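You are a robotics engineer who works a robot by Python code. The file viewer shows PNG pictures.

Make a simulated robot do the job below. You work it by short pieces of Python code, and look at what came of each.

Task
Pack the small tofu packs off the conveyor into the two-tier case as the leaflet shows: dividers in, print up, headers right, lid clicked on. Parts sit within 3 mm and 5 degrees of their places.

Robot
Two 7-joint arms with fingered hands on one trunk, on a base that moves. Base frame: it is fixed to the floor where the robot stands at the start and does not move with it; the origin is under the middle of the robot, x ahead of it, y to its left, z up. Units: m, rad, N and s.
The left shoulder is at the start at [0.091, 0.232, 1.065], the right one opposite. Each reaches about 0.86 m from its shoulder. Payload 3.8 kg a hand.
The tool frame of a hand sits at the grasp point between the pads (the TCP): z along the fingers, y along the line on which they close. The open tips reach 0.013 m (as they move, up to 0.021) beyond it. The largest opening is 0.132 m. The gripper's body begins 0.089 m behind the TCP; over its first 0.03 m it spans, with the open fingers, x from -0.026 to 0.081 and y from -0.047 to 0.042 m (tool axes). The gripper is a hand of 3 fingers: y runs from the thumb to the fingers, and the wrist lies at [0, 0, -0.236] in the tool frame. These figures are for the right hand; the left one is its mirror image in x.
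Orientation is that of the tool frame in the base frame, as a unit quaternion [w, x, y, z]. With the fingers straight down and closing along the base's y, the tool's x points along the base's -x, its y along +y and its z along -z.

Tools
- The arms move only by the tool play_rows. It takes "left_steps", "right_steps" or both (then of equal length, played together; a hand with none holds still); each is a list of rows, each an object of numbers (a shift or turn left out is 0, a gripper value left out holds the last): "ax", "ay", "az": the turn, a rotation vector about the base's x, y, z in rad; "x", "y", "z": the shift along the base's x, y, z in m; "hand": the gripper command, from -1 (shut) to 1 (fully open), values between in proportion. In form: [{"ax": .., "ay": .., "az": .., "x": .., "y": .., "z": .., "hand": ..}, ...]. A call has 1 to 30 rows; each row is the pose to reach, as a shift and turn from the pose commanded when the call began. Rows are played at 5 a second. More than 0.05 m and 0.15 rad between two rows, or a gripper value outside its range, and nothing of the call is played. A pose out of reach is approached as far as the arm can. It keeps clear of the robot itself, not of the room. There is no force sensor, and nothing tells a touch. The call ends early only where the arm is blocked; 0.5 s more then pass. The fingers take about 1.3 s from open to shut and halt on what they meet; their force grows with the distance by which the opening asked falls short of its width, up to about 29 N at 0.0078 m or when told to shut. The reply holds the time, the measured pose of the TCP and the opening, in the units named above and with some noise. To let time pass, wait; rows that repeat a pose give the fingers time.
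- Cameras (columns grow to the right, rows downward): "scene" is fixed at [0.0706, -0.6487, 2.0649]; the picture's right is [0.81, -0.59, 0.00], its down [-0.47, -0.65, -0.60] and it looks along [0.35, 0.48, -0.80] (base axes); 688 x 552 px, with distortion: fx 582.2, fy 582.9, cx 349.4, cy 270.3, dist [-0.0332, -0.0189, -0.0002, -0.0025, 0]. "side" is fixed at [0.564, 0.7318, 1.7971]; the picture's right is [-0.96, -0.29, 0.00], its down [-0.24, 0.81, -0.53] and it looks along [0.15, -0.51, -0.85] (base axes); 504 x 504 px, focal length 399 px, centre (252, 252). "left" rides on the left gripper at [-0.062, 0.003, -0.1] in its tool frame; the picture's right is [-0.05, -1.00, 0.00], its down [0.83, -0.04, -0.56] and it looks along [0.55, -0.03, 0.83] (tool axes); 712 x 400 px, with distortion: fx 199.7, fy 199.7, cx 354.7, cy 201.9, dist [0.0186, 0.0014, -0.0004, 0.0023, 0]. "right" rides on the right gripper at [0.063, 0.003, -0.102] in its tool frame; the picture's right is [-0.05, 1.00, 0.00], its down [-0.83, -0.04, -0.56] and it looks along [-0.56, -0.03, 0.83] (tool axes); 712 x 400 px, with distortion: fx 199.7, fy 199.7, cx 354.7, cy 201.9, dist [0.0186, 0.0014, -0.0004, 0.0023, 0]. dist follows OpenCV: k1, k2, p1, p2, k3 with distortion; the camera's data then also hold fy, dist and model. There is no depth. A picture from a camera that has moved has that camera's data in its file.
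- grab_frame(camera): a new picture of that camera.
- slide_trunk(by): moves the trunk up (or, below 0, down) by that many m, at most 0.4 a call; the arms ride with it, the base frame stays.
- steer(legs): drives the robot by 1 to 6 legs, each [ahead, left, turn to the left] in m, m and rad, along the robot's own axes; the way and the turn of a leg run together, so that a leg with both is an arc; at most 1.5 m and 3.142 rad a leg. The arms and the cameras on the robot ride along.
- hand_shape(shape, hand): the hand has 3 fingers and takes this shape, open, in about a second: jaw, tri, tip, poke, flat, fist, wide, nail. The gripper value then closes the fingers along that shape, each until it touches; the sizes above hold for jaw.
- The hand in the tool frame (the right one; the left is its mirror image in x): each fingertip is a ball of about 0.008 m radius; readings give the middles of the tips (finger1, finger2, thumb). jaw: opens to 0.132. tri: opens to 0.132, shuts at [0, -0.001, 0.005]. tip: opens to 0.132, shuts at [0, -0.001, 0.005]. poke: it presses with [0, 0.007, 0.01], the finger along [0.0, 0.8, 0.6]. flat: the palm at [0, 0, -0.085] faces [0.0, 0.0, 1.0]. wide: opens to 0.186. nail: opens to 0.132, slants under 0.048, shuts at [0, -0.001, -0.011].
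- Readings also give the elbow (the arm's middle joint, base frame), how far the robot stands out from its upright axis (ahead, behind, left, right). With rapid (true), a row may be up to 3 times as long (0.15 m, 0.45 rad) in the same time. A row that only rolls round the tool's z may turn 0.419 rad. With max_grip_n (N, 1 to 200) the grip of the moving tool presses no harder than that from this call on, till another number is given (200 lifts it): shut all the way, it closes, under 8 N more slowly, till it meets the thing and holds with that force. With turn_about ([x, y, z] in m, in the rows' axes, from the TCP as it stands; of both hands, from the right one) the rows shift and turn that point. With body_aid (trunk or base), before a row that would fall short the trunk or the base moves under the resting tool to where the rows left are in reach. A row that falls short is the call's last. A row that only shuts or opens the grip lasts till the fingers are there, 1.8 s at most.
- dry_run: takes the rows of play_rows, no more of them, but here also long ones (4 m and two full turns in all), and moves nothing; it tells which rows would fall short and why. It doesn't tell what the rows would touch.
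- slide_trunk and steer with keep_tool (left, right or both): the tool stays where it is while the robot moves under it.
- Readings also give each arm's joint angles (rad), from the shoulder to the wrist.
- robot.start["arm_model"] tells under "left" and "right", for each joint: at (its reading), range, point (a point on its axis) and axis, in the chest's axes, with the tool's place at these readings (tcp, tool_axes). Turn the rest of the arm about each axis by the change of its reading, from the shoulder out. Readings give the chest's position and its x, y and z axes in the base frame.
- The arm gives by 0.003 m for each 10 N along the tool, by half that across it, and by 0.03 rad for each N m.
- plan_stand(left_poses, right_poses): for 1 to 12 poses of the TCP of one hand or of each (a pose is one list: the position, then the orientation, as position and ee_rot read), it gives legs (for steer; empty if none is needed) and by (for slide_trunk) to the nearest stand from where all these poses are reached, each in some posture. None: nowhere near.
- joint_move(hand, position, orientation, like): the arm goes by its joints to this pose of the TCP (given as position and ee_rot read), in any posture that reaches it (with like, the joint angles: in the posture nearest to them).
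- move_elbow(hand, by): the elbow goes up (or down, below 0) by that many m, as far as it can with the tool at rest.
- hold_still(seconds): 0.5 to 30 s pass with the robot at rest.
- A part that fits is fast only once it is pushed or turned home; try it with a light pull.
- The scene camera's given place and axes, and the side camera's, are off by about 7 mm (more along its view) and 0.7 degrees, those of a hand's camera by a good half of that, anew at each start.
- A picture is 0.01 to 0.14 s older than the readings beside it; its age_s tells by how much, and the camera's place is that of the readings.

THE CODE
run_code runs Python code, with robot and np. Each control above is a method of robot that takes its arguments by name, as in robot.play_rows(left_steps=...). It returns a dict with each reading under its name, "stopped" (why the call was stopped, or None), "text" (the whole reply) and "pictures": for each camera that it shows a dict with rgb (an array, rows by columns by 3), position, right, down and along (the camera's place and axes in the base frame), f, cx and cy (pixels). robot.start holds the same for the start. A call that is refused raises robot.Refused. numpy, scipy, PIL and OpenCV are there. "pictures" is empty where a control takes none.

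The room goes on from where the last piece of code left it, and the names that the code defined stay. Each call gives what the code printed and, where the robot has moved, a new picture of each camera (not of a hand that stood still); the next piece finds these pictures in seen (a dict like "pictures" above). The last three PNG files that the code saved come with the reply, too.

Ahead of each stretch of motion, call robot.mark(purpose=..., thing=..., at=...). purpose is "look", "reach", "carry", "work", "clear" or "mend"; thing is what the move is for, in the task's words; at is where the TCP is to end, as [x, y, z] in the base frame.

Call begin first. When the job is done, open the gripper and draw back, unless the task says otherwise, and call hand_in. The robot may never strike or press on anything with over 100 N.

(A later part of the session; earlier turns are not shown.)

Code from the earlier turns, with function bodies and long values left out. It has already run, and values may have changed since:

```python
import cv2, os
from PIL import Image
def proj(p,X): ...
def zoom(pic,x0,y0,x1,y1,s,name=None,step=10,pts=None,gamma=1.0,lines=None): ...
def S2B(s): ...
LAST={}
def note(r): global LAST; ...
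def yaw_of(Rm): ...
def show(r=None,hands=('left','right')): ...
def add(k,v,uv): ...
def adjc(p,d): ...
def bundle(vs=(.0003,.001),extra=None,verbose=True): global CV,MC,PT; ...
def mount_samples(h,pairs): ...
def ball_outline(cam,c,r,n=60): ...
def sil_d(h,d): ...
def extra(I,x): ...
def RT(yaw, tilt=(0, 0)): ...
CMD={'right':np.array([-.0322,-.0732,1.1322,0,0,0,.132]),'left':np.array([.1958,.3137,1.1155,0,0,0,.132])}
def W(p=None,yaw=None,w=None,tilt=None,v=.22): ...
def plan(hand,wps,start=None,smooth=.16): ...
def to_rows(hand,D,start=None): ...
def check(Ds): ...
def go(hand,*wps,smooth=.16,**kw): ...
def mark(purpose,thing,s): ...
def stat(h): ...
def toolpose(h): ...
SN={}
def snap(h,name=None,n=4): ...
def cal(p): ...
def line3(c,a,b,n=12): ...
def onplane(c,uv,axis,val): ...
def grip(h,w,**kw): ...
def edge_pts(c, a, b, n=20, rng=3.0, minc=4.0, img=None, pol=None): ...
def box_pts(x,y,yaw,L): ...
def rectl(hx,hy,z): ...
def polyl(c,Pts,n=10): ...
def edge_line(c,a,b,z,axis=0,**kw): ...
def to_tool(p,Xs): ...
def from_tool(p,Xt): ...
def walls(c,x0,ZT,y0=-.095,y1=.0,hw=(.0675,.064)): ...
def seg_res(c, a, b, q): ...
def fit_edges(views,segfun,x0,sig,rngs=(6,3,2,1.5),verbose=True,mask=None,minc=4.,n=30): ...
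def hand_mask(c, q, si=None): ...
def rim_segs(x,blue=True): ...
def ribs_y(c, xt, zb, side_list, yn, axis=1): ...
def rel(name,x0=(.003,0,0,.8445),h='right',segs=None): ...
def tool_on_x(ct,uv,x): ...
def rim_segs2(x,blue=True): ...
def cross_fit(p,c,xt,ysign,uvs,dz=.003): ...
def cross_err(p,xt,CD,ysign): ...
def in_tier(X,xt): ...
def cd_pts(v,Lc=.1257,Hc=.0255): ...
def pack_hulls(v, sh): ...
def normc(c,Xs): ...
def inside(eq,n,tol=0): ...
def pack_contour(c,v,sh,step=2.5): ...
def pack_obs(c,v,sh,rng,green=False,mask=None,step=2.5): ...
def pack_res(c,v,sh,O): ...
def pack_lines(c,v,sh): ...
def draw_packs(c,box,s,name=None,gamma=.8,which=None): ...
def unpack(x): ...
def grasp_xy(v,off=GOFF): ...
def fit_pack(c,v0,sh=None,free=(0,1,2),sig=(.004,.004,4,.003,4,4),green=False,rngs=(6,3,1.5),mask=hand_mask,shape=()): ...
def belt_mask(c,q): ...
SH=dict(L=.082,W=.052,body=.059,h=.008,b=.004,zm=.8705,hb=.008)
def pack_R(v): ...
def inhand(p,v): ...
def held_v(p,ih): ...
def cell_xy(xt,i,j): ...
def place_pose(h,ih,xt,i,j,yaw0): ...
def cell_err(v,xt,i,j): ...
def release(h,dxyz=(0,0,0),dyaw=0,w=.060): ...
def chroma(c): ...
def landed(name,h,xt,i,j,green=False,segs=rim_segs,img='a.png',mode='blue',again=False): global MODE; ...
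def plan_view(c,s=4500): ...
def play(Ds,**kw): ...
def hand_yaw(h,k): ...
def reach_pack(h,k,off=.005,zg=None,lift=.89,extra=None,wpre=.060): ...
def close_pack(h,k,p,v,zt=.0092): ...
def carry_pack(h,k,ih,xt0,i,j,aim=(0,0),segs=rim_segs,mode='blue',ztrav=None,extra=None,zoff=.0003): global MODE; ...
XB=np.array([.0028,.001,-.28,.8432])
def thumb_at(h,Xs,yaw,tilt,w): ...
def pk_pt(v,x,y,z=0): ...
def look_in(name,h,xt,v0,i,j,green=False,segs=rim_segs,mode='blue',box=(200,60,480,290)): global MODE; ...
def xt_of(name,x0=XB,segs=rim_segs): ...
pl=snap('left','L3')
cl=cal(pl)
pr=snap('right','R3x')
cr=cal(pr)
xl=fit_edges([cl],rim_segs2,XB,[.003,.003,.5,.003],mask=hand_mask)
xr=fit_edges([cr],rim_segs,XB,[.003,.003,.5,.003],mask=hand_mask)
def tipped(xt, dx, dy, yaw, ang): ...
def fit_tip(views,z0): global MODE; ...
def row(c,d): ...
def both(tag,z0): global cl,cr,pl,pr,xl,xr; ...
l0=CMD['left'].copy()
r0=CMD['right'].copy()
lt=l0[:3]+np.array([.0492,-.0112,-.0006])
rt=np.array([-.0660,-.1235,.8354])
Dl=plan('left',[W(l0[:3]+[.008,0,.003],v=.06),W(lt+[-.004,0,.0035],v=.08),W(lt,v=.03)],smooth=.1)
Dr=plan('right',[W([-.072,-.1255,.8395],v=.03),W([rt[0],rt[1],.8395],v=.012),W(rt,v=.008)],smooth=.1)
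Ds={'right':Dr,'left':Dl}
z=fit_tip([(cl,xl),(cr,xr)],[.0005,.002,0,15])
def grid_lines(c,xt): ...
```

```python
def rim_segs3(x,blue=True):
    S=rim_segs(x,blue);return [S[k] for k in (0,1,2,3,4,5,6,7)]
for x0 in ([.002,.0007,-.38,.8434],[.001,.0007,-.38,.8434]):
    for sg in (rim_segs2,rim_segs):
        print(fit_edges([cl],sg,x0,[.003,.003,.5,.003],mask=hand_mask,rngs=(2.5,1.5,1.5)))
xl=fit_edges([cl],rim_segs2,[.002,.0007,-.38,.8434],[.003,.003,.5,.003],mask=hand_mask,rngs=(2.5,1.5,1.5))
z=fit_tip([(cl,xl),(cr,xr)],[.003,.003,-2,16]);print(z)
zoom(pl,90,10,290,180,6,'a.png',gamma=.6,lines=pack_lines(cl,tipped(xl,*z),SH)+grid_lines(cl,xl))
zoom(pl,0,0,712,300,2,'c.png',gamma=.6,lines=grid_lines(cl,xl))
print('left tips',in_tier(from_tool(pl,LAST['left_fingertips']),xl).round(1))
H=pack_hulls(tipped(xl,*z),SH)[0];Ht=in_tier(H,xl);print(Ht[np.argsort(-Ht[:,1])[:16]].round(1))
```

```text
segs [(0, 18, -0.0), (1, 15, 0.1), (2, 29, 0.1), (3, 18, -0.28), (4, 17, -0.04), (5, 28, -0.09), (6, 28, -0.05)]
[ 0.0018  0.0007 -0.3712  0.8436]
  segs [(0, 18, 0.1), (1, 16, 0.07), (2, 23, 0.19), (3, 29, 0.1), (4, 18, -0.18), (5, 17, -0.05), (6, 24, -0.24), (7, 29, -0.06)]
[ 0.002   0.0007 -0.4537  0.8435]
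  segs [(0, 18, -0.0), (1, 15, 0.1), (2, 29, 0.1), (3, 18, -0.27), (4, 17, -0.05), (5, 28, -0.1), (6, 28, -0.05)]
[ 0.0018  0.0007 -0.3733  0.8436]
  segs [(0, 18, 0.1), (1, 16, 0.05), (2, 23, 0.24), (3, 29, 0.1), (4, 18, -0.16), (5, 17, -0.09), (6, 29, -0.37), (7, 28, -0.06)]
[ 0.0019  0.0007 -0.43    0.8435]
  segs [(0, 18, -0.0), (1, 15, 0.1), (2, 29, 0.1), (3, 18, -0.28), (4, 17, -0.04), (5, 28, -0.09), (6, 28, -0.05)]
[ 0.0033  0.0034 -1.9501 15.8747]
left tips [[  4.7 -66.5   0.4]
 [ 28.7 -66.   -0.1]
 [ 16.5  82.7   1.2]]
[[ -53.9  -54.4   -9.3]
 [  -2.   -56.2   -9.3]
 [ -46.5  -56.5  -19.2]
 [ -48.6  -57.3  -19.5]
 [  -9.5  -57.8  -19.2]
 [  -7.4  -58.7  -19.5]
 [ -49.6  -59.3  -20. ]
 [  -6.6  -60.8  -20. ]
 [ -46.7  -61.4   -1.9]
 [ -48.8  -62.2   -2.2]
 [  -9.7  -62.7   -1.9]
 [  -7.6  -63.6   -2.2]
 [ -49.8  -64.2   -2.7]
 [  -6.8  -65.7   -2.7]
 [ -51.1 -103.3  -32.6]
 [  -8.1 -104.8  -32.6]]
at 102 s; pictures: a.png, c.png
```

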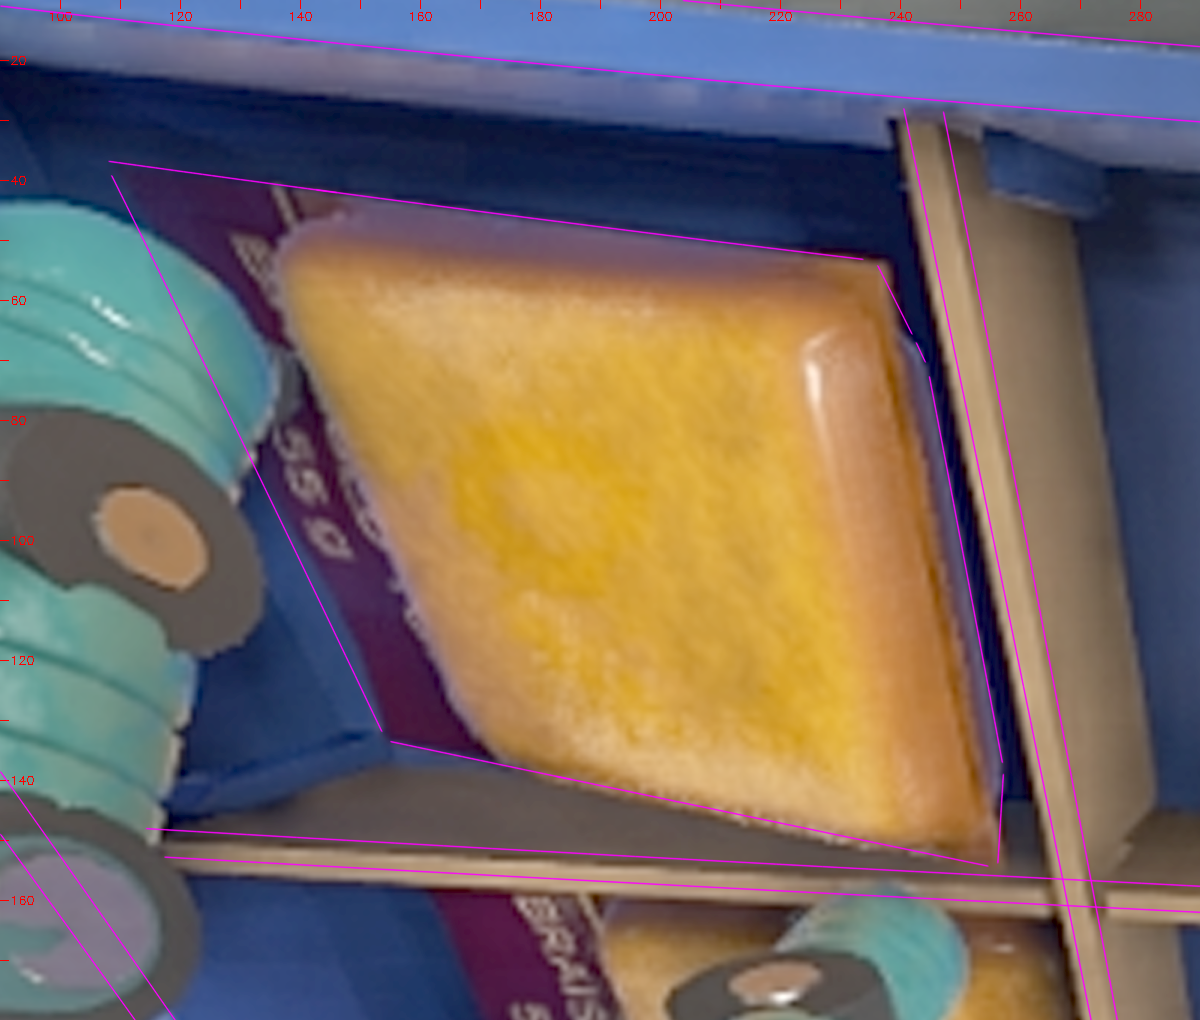

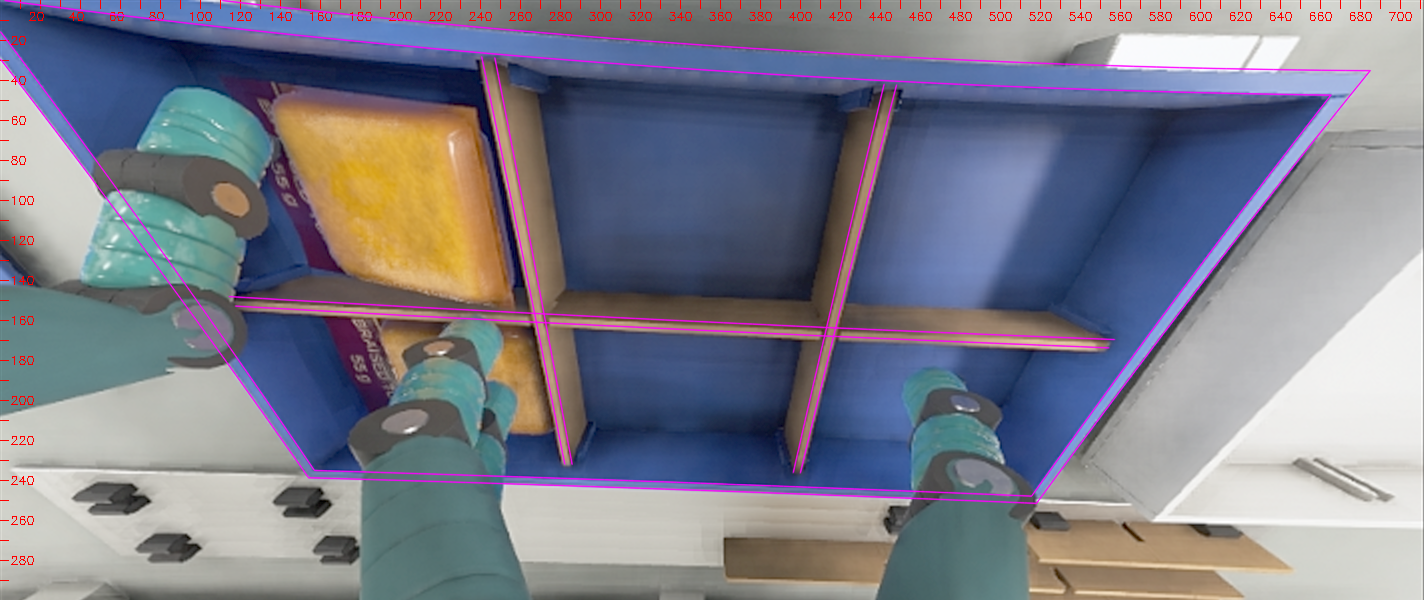

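```python
l0=CMD['left'].copy();r0=CMD['right'].copy()
b0=np.array([4.7,-66.5])
pts=[(5.5,-60),(5.2,-53),(4.2,-52.5),(1.4,-54.4),(-.2,-55.3),(-1.7,-56.2),(-3.2,-57.0)]
Dl=np.array([row(l0,(x-b0[0],y-b0[1],.2)) for x,y in pts])
Dr=np.array([row(r0,d) for d in [(0,0,0)]*4+[(-.8,-.5,0),(-1.6,-1.,0),(-2.4,-1.5,0)]])
mark('mend','yellow tofu pack',Dl[-1,:3])
play({'left':Dl,'right':Dr});stat('right');stat('left')
def both(tag,z0):
    global pl,cl,pr,cr,xl,xr
    pl=snap('left','L'+tag);cl=cal(pl);pr=snap('right','Rx'+tag);cr=cal(pr)
    xl=fit_edges([cl],rim_segs2,[.0016,.0007,-.38,.8435],[.003,.003,.5,.003],mask=hand_mask,verbose=False,rngs=(3,2,1.5));print(xl)
    xr=fit_edges([cr],rim_segs,XB,[.003,.003,.5,.003],mask=hand_mask,verbose=False);print(xr)
    z=fit_tip([(cl,xl),(cr,xr)],z0);print('pack',z)
    zoom(pl,90,10,290,190,6,'a.png',gamma=.6,lines=pack_lines(cl,tipped(xl,*z),SH)+grid_lines(cl,xl));zoom(pr,220,160,370,320,7,'b.png',gamma=.6,lines=pack_lines(cr,tipped(xr,*z),SH)+grid_lines(cr,xr))
    print('left tips',in_tier(from_tool(pl,LAST['left_fingertips']),xl).round(1));print('right tips',in_tier(from_tool(pr,LAST['right_fingertips']),xr).round(1));return z
z=both('7',[.0015,.0015,0,15])
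```

```text
t 103.5 right cmd [-0.0684 -0.125   0.8354 90.      0.     14.      0.03  ] err mm [ 2.3  1.  -0.9] deg [ 0.03 -0.15 -0.15] w 0.0295 
  tips [[0.0117, 0.0235, 0.0063], [-0.0124, 0.0237, 0.0046], [0.0004, -0.0237, 0.004]] q [1.59, 1.002, -0.859, 2.506, 1.833, -1.763, -1.269] chest z 1.0477
t 103.5 left cmd [   0.0098    0.018     0.8493 -180.        0.        0.        0.132 ] err mm [ 0.2 -1.3  0. ] deg [ 0.    0.   -0.18] w 0.1314 
  tips [[-0.0125, 0.0745, 0.0048], [0.0115, 0.0741, 0.0053], [-0.0003, -0.0746, 0.004]] q [2.14, 0.796, -1.342, 2.231, -1.438, 1.487, -2.81] chest z 1.0477
snap L7 read [ 0.2 -1.3  0. ] [ 0.    0.   -0.18] cam [ 0.1 -0.8  2. ] [-0.08 -0.19 -0.06]
snap Rx7 read [ 2.3  1.  -0.9] [ 0.03 -0.15 -0.15] cam [ 2.  -0.1  1.5] [ 0.19 -0.14 -0.01]
[ 0.002   0.0007 -0.4218  0.8437]
[ 0.0022  0.0015 -0.3203  0.8433]
pack [-0.0001  0.0028  1.0198 17.9991]
left tips [[ -4.3 -58.2   1.9]
 [ 19.7 -57.7   1.4]
 [  7.1  91.    2.6]]
right tips [[ -92.  -138.2   -8.2]
 [ -91.9 -114.1   -6.4]
 [ -45.7 -126.7  -17.2]]
at 104 s; pictures: scene, left, side, a.png, b.png
```

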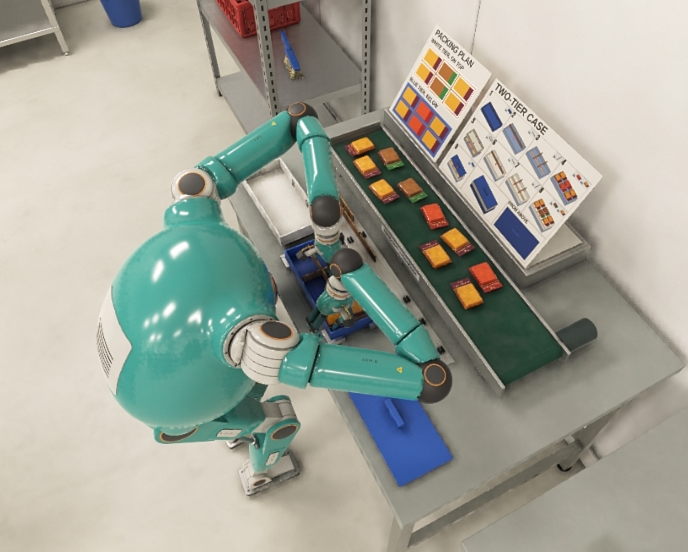

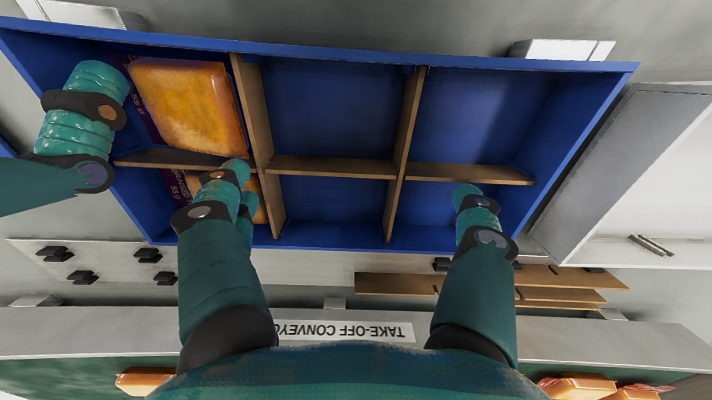

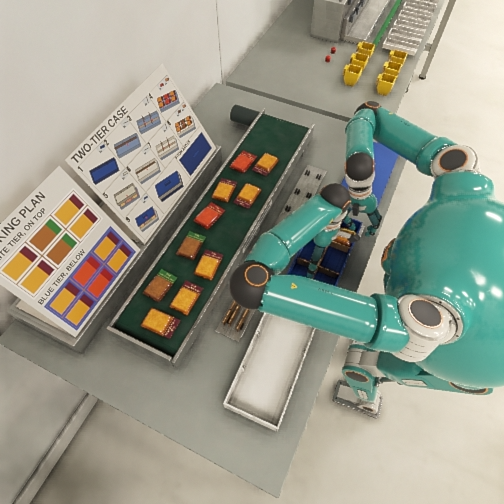

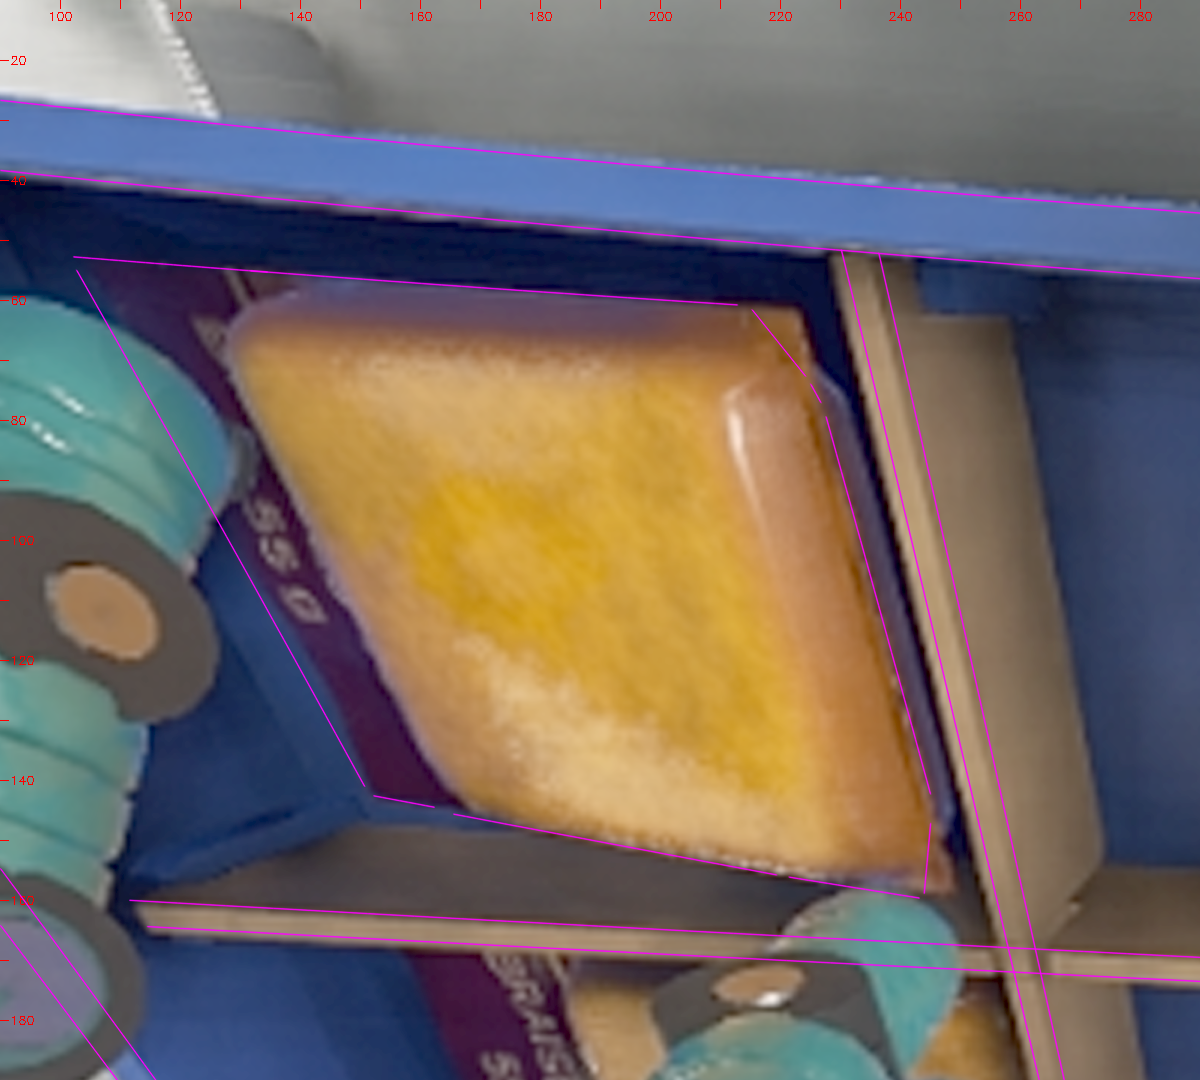

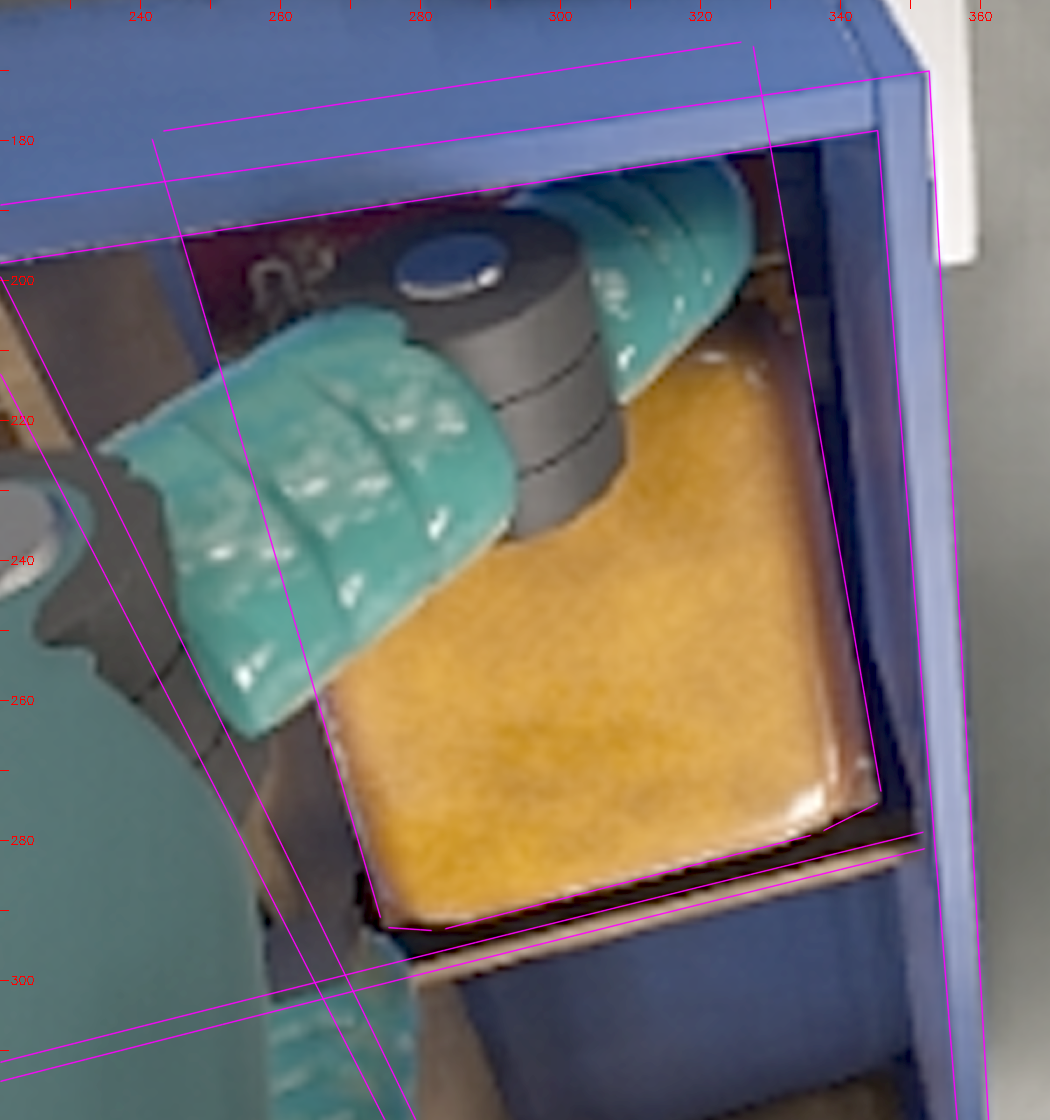

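```python
z=fit_tip([(cl,xl),(cr,xr)],[.0003,.0038,1,16]);print(z)
zoom(pl,90,10,290,190,6,'a.png',gamma=.6,lines=pack_lines(cl,tipped(xl,*z),SH))
H=pack_hulls(tipped(xl,*z),SH)[0];Ht=in_tier(H,xl);print(Ht[np.argsort(-Ht[:,1])[:14]].round(1))
```

```text
[ 0.      0.0038  0.5878 16.4191]
[[ -6.8 -54.9  -8.8]
 [-58.8 -55.4  -8.8]
 [-14.3 -56.7 -18.7]
 [-51.3 -57.1 -18.7]
 [-12.2 -57.5 -19. ]
 [-53.4 -57.9 -19. ]
 [-11.3 -59.6 -19.6]
 [-54.3 -60.  -19.6]
 [-14.3 -61.8  -1.5]
 [-51.3 -62.2  -1.5]
 [-12.1 -62.6  -1.7]
 [-53.4 -63.   -1.7]
 [-11.2 -64.6  -2.3]
 [-54.2 -65.1  -2.3]]
at 104 s; pictures: a.png
```

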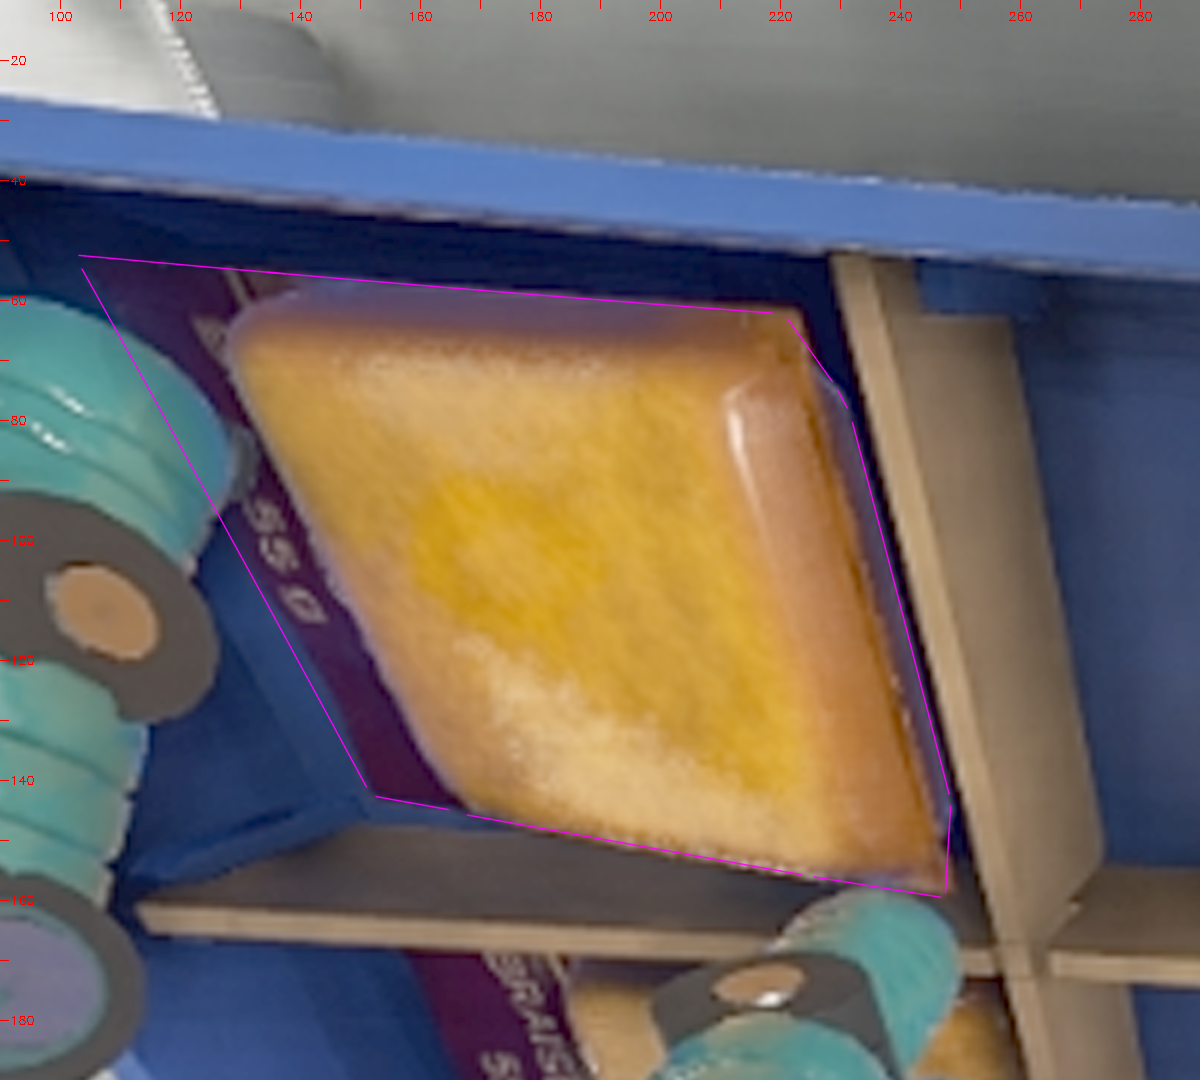

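```python
l0=CMD['left'].copy();r0=CMD['right'].copy()
dl=[(.5,6,.5),(-3,10,1.2),(-16,10.5,1.2),(-32,10.5,1.2),(-40.5,9.5,.2),(-41,7,0),(-41,5.5,0),(-41,4.2,0),(-41,3.0,0)]
Dl=np.array([row(l0,d) for d in dl]);Dr=np.array([row(r0,d) for d in [(0,0,0)]*6+[(0,-.4,0),(0,-.8,0),(0,-1.,0)]])
mark('mend','yellow tofu pack',Dl[-1,:3])
play({'left':Dl,'right':Dr});stat('right');stat('left')
z=both('8',[.0,.001,0,14.5])
zoom(pl,100,100,270,220,7,'a.png',gamma=.6,lines=pack_lines(cl,tipped(xl,*z),SH));
```

```text
t 105.9 right cmd [-0.0684 -0.126   0.8354 90.      0.     14.      0.03  ] err mm [1.7 1.1 0.8] deg [ 0.03 -0.15 -0.15] w 0.0293 
  tips [[0.0117, 0.0235, 0.0063], [-0.0124, 0.0237, 0.0046], [0.0004, -0.0237, 0.004]] q [1.588, 1.007, -0.855, 2.506, 1.838, -1.765, -1.274] chest z 1.0486
t 105.9 left cmd [  -0.0312    0.021     0.8493 -180.        0.        0.        0.132 ] err mm [-0.4 -0.1  0.4] deg [-0.11 -0.01 -0.29] w 0.1319 
  tips [[-0.0119, 0.073, 0.0059], [0.0115, 0.0741, 0.0053], [-0.0003, -0.0746, 0.004]] q [2.149, 0.763, -1.326, 2.351, -1.438, 1.482, -2.656] chest z 1.0486
snap L8 read [-0.4 -0.1  0.4] [-0.11 -0.01 -0.29] cam [-0.   0.4  0.4] [-0.11 -0.17 -0.12]
snap Rx8 read [1.7 1.1 0.8] [ 0.03 -0.15 -0.15] cam [4.1 0.5 2. ] [ 0.2  -0.13 -0.09]
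[ 0.0018  0.0011 -0.3231  0.844 ]
[ 0.0029  0.002  -0.352   0.8439]
pack [-0.0007  0.0016  1.4518 12.7099]
left tips [[-45.  -53.2  -0.1]
 [-21.6 -54.2   0.6]
 [-33.7  94.5   1.5]]
right tips [[ -91.9 -139.5   -7.6]
 [ -91.8 -115.4   -5.9]
 [ -45.6 -128.   -16.7]]
at 106 s; pictures: scene, left, side, b.png, a.png
```

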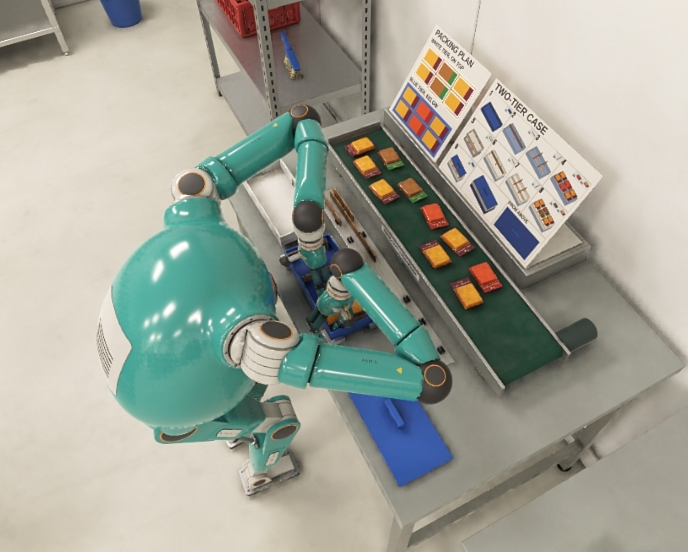

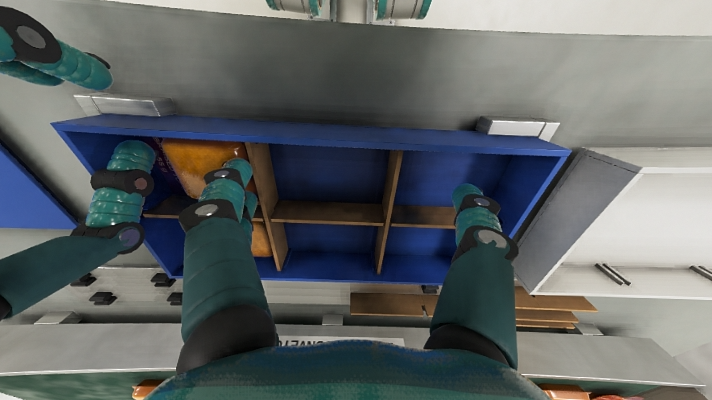

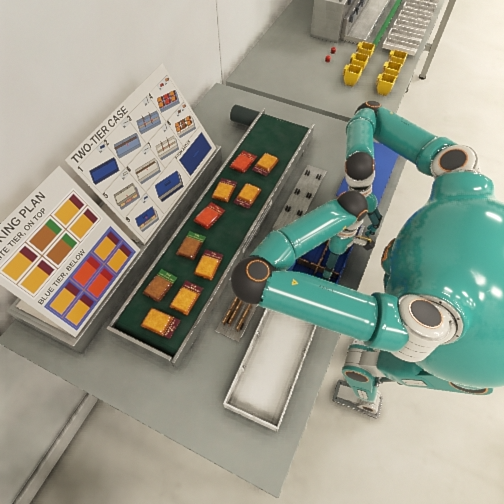

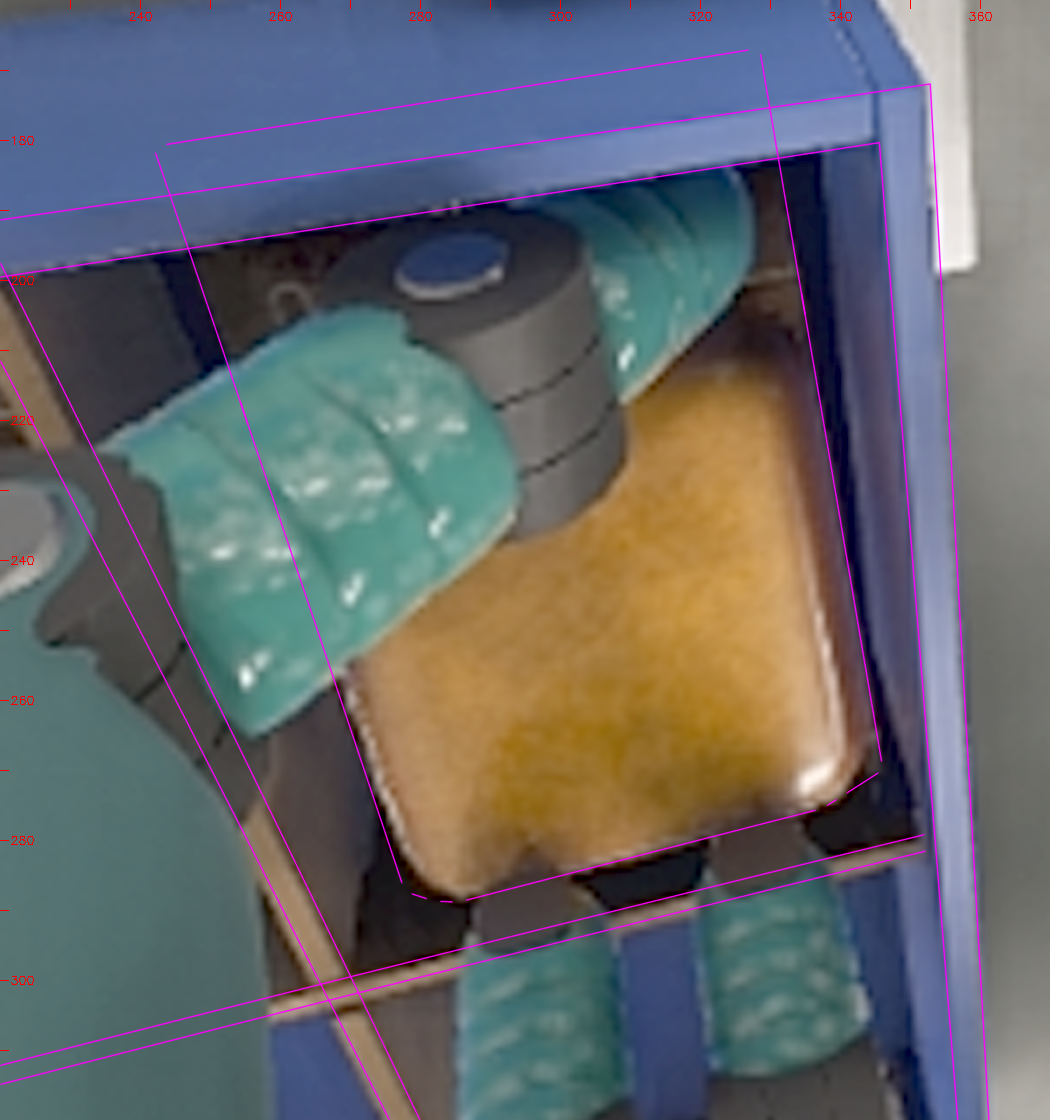

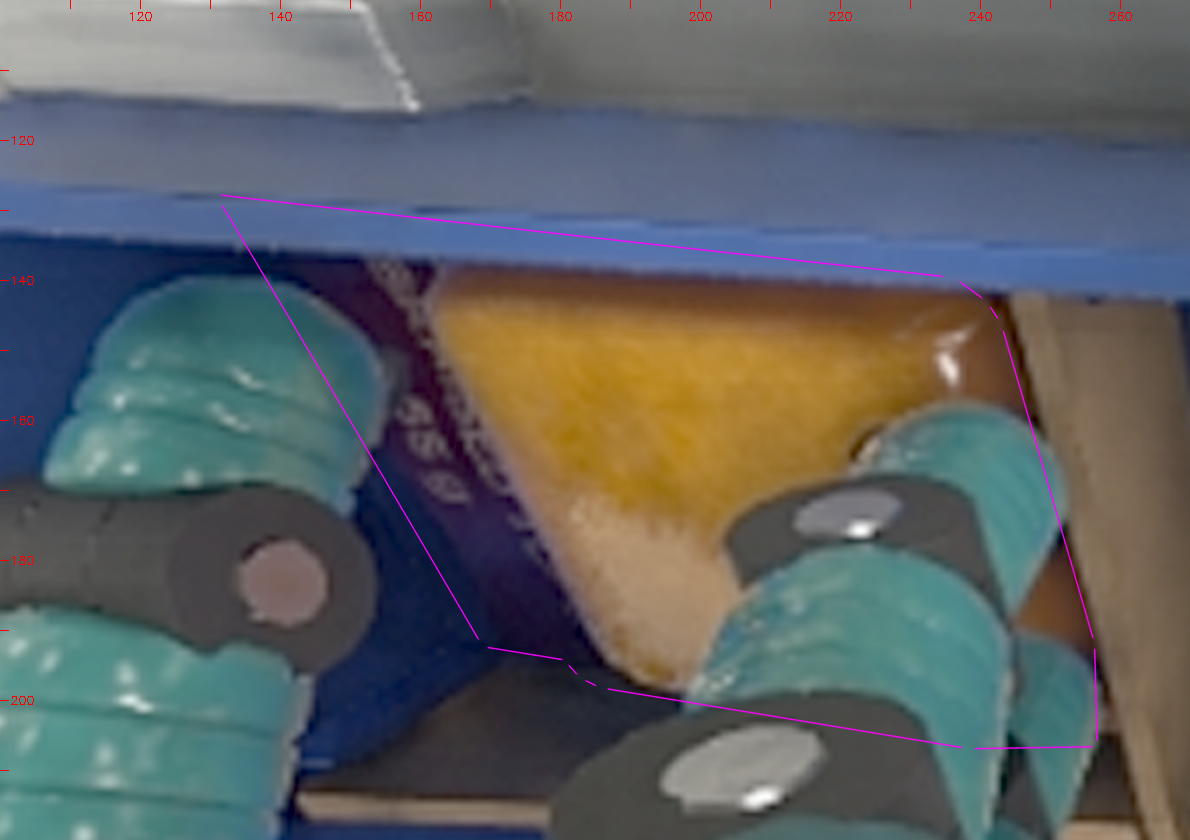

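```python
l0=CMD['left'].copy();r0=CMD['right'].copy()
mark('clear','yellow tofu pack',[-.050,-.105,.872])
Dl1=np.array([row(l0,d) for d in [(0,-.8,0),(0,-.8,0),(0,-.5,.3),(0,0,1)]])
Dr1=np.array([row(r0,d) for d in [(0,0,.3),(0,0,1.5),(0,0,3.5),(0,.3,7)]])
Dl2=plan('left',[W([-.026,.030,.868],v=.08),W([-.005,.05,.895],v=.12)],start=Dl1[-1],smooth=.08)
Dr2=plan('right',[W([-.064,-.122,.862],v=.08),W([-.035,-.105,.885],tilt=(0,0),w=.060,v=.1)],start=Dr1[-1],smooth=.08)
Ds={'left':np.vstack([Dl1,Dl2]),'right':np.vstack([Dr1,Dr2])};check(Ds);play(Ds);stat('right');stat('left')
p,c,xt,v=landed('Y2_mended','right',XB,-1,-1)
zoom(p,120,30,520,330,3,'a.png',gamma=.7,lines=pack_lines(c,v,SH)+grid_lines(c,xt));
```

```text
t 108.2 right cmd [-0.035 -0.105  0.885 90.     0.     0.     0.06 ] err mm [ 1.2  0.2 -0.1] deg [-0.01  0.16 -0.08] w 0.0591 
  tips [[0.0122, 0.038, 0.0059], [-0.0113, 0.0385, 0.0051], [0.0003, -0.0386, 0.0042]] q [1.682, 0.822, -0.688, 2.51, 1.808, -1.998, -1.103] chest z 1.049
t 108.2 left cmd [  -0.005    0.05     0.895 -180.       0.       0.       0.132] err mm [ 0.1  0.1 -0.8] deg [ 0.    0.   -0.29] w 0.1312 
  tips [[-0.0115, 0.074, 0.0053], [0.0115, 0.0741, 0.0053], [-0.0003, -0.0746, 0.004]] q [2.19, 0.922, -1.246, 2.325, -1.299, 1.532, -2.819] chest z 1.049
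snap Y2_mended read [ 1.2  0.2 -0.1] [-0.01  0.16 -0.08] cam [1.2 0.6 1.7] [-0.    0.13 -0.02]
   rim [ 0.0017  0.0016 -0.2754  0.8427]  TCP above rim mm 43.08
   n 110 res 0.25
   pack offset mm x -0.8 y 4.2, seam z -24.6, yaw 1.3 []
at 108 s; pictures: scene, right, left, side, a.png
```

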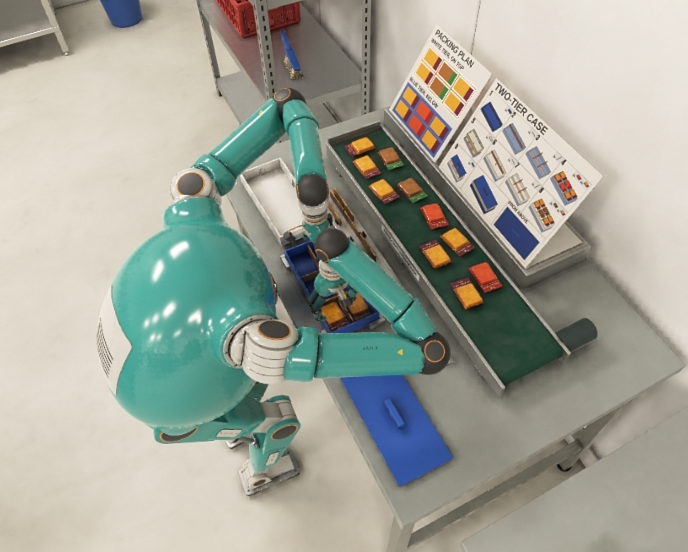

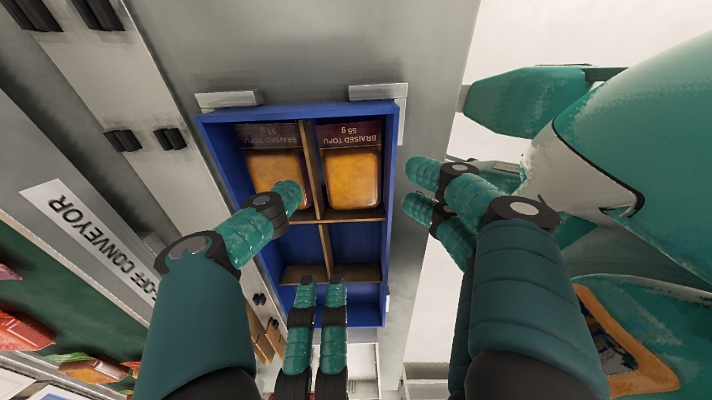

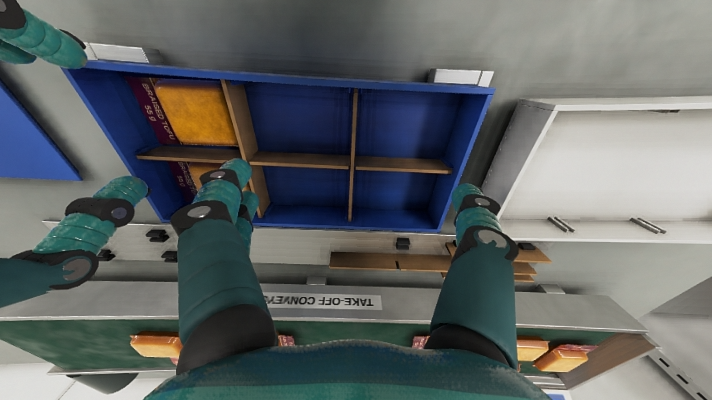

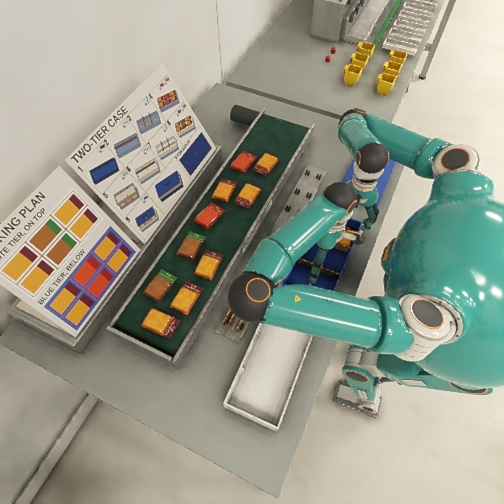

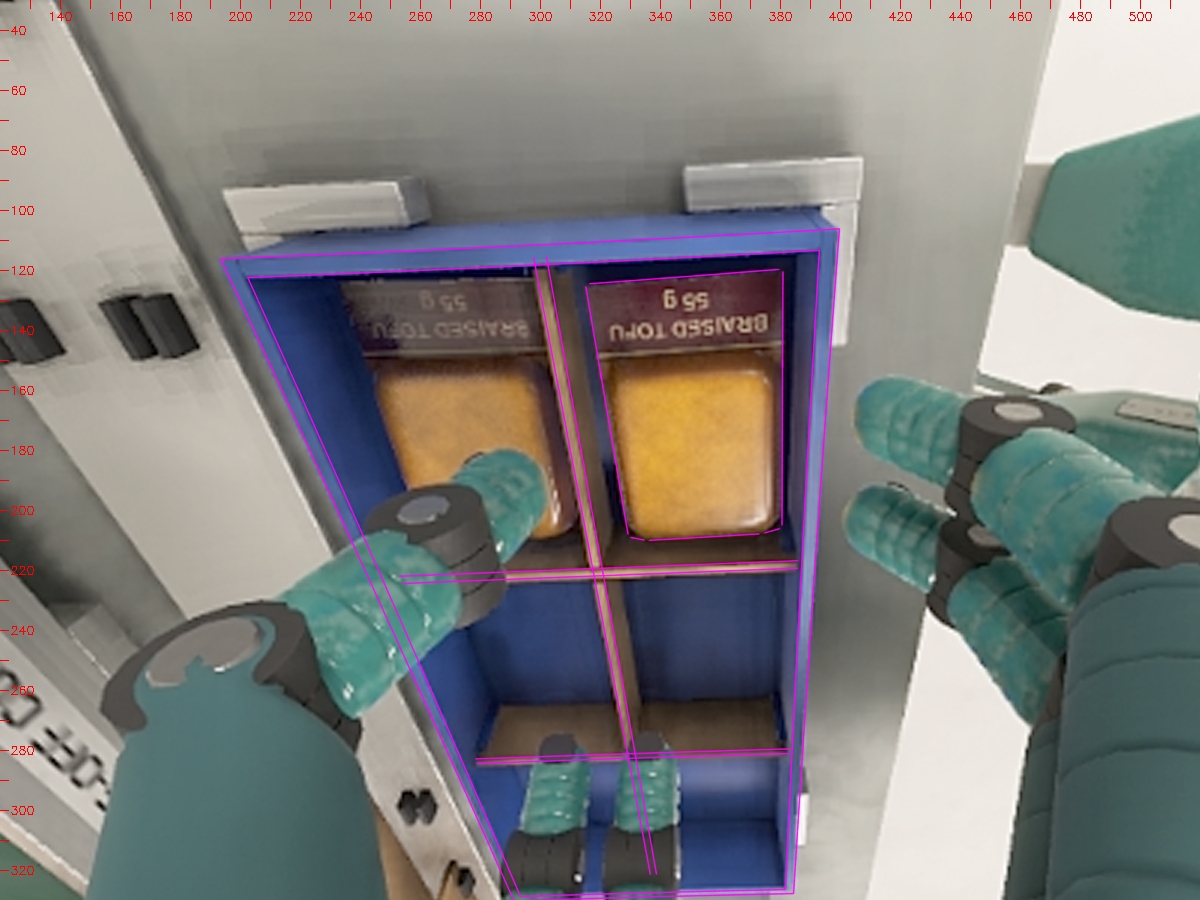

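```python
ims=[]
for nm in ['R2x','R3x','Rx4','Rx5','Rx6','Rx7','Rx8']:
    p_=SN[nm];c_=cal(p_);x_=fit_edges([c_],rim_segs,XB,[.003,.003,.5,.003],mask=hand_mask,verbose=False)
    # top view of the plane of the yellow line
    xs=np.arange(-66,0,.2);ys=np.arange(-135,-45,.2);Xg,Yg=np.meshgrid(xs,ys)
    P=box_pts(x_[0],x_[1],x_[2],np.c_[Xg.ravel()*1e-3,Yg.ravel()*1e-3,np.full(Xg.size,x_[3]-.025)])
    uv=proj(c_,S2B(P)).reshape(Xg.shape+(2,)).astype(np.float32)
    im=cv2.remap(p_['rgb'],uv[...,0],uv[...,1],cv2.INTER_CUBIC);im=(255*(im/255.)**.5).astype(np.uint8)
    for y in(-120,-115,-110,-50):cv2.line(im,(0,int((y+135)/.2)),(25,int((y+135)/.2)),(255,0,0),1);cv2.line(im,(305,int((y+135)/.2)),(330,int((y+135)/.2)),(255,0,0),1)
    cv2.putText(im,nm,(100,20),0,.6,(255,255,255),1);ims.append(im)
ims.append(np.zeros_like(ims[0]))
Image.fromarray(np.vstack([np.hstack(ims[:4]),np.hstack(ims[4:])])).save('a.png')
```

```text
at 108 s; pictures: a.png
```

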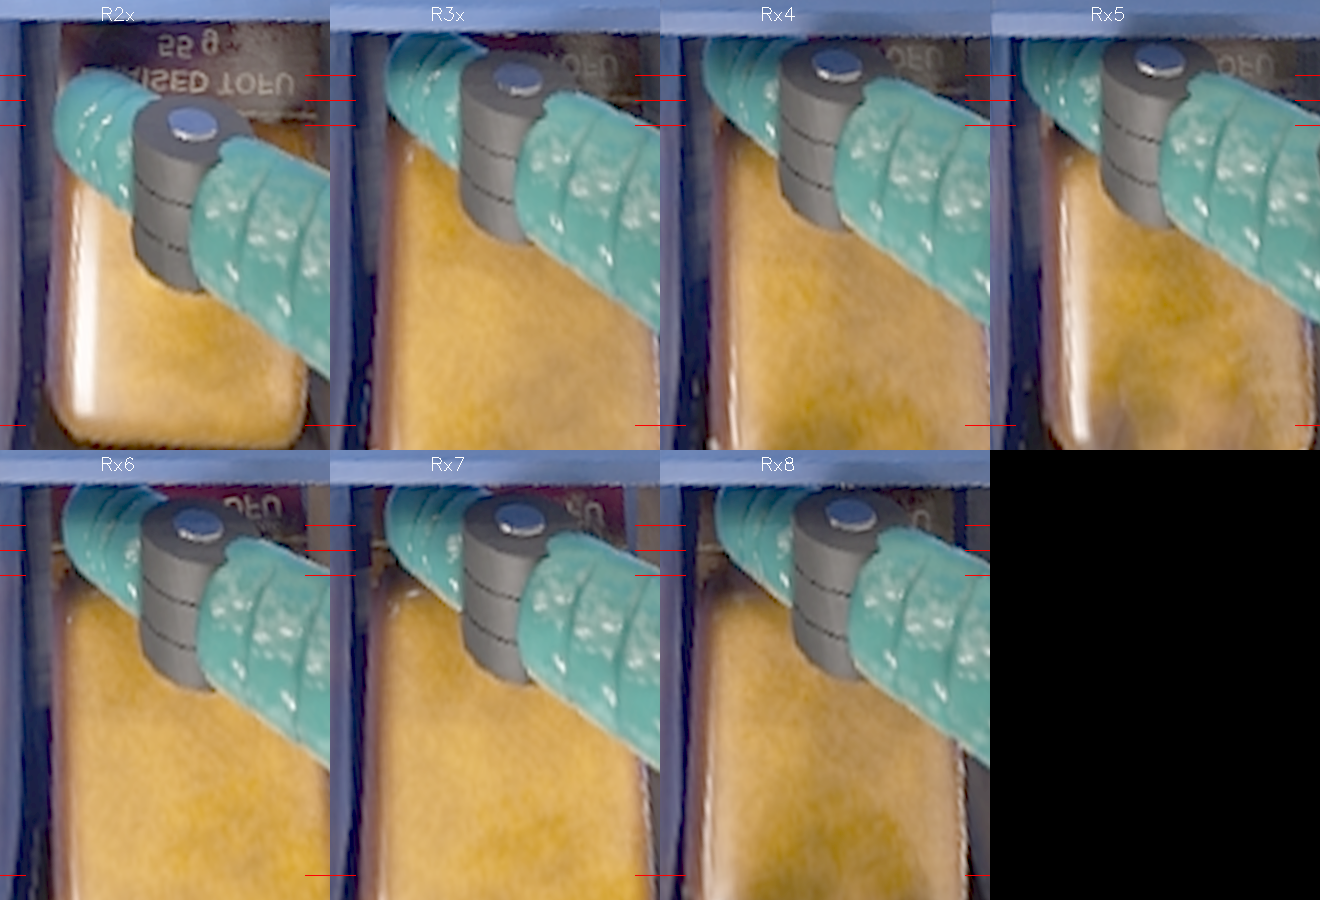

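```python
XL=np.array([.0017,.0008,-.37,.8436])
def tierp(xt,x,y,z): return box_pts(xt[0],xt[1],xt[2],[[x*1e-3,y*1e-3,xt[3]+z*1e-3]])[0]
lt=thumb_at('left',tierp(XL,-32.5,-45,.8),-90,(-12,0),.132);print(lt)
mark('mend','yellow tofu pack',lt)
Dl=plan('left',[W(lt+[0,.025,.035],yaw=-90,tilt=(-12,0)),W(lt+[0,.004,.004],v=.08),W(lt,v=.04)],smooth=.12)
rt=np.array([-.0645,-.1222,.8355])
Dr=plan('right',[W([-.063,-.122,.866],tilt=(0,14),w=.03,v=.08),W([rt[0],rt[1],.8405],v=.05),W(rt,v=.012)],smooth=.1)
print(len(Dl),len(Dr))
Ds={'right':Dr,'left':Dl};check(Ds);play(Ds);stat('right');stat('left')
pl=snap('left','L9');cl=cal(pl);pr=snap('right','Rx9');cr=cal(pr)
xl=fit_edges([cl],rim_segs,XL,[.003,.003,.5,.003],mask=hand_mask,rngs=(3,2,1.5));print(xl)
xr=fit_edges([cr],rim_segs,XB,[.003,.003,.5,.003],mask=hand_mask,verbose=False);print(xr)
z=fit_tip([(cl,xl),(cr,xr)],[-.0007,.004,1.3,16]);print(z)
zoom(pl,300,60,620,330,4,'a.png',gamma=.6,lines=pack_lines(cl,tipped(xl,*z),SH)+grid_lines(cl,xl));zoom(pr,220,160,370,320,7,'b.png',gamma=.6,lines=pack_lines(cr,tipped(xr,*z),SH))
print('left tips',in_tier(from_tool(pl,LAST['left_fingertips']),xl).round(1));print('right tips',in_tier(from_tool(pr,LAST['right_fingertips']),xr).round(1))
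```

```text
[ 0.0434 -0.0432  0.8483]
17 9
t 111.8 right cmd [-0.0645 -0.1222  0.8355 90.      0.     14.      0.03  ] err mm [ 0.1 -0.1 -0.3] deg [ 0.2   0.02 -0.01] w 0.0299 
  tips [[0.0117, 0.0224, 0.0045], [-0.012, 0.0232, 0.0067], [-0.0008, -0.0236, 0.0045]] q [1.616, 1.011, -0.885, 2.496, 1.838, -1.742, -1.279] chest z 1.0467
t 111.8 left cmd [  0.0434  -0.0432   0.8483 -90.     -12.       0.       0.132 ] err mm [ 0.6 -0.1  0.6] deg [ 0.13 -0.31 -0.26] w 0.1312 
  tips [[-0.0115, 0.074, 0.0053], [0.0115, 0.0741, 0.0053], [-0.0003, -0.0746, 0.004]] q [2.166, 0.778, -1.401, 2.105, -1.485, 1.248, -1.342] chest z 1.0467
snap L9 read [ 0.6 -0.1  0.6] [ 0.13 -0.31 -0.26] cam [-0.6  0.1  0. ] [ 0.07 -0.13 -0.21]
snap Rx9 read [ 0.1 -0.1 -0.3] [ 0.2   0.02 -0.01] cam [-0.1 -1.6  2.2] [ 0.22 -0.02 -0.03]
  segs [(0, 24, 0.08), (2, 11, 0.19), (4, 24, -0.09), (5, 14, -0.0), (6, 11, -0.19)]
[ 0.0019  0.0008 -0.311   0.8432]
[ 0.0013  0.0012 -0.2128  0.8438]
[-0.0003  0.0067  3.1393 15.5577]
left tips [[115.7 -56.    2.9]
 [115.8 -33.5  -1.9]
 [-32.9 -45.    1.3]]
right tips [[ -88.1 -136.2   -6.4]
 [ -89.5 -112.5   -8.2]
 [ -43.5 -123.6  -17.5]]
at 112 s; pictures: scene, right, left, side, a.png, b.png
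```

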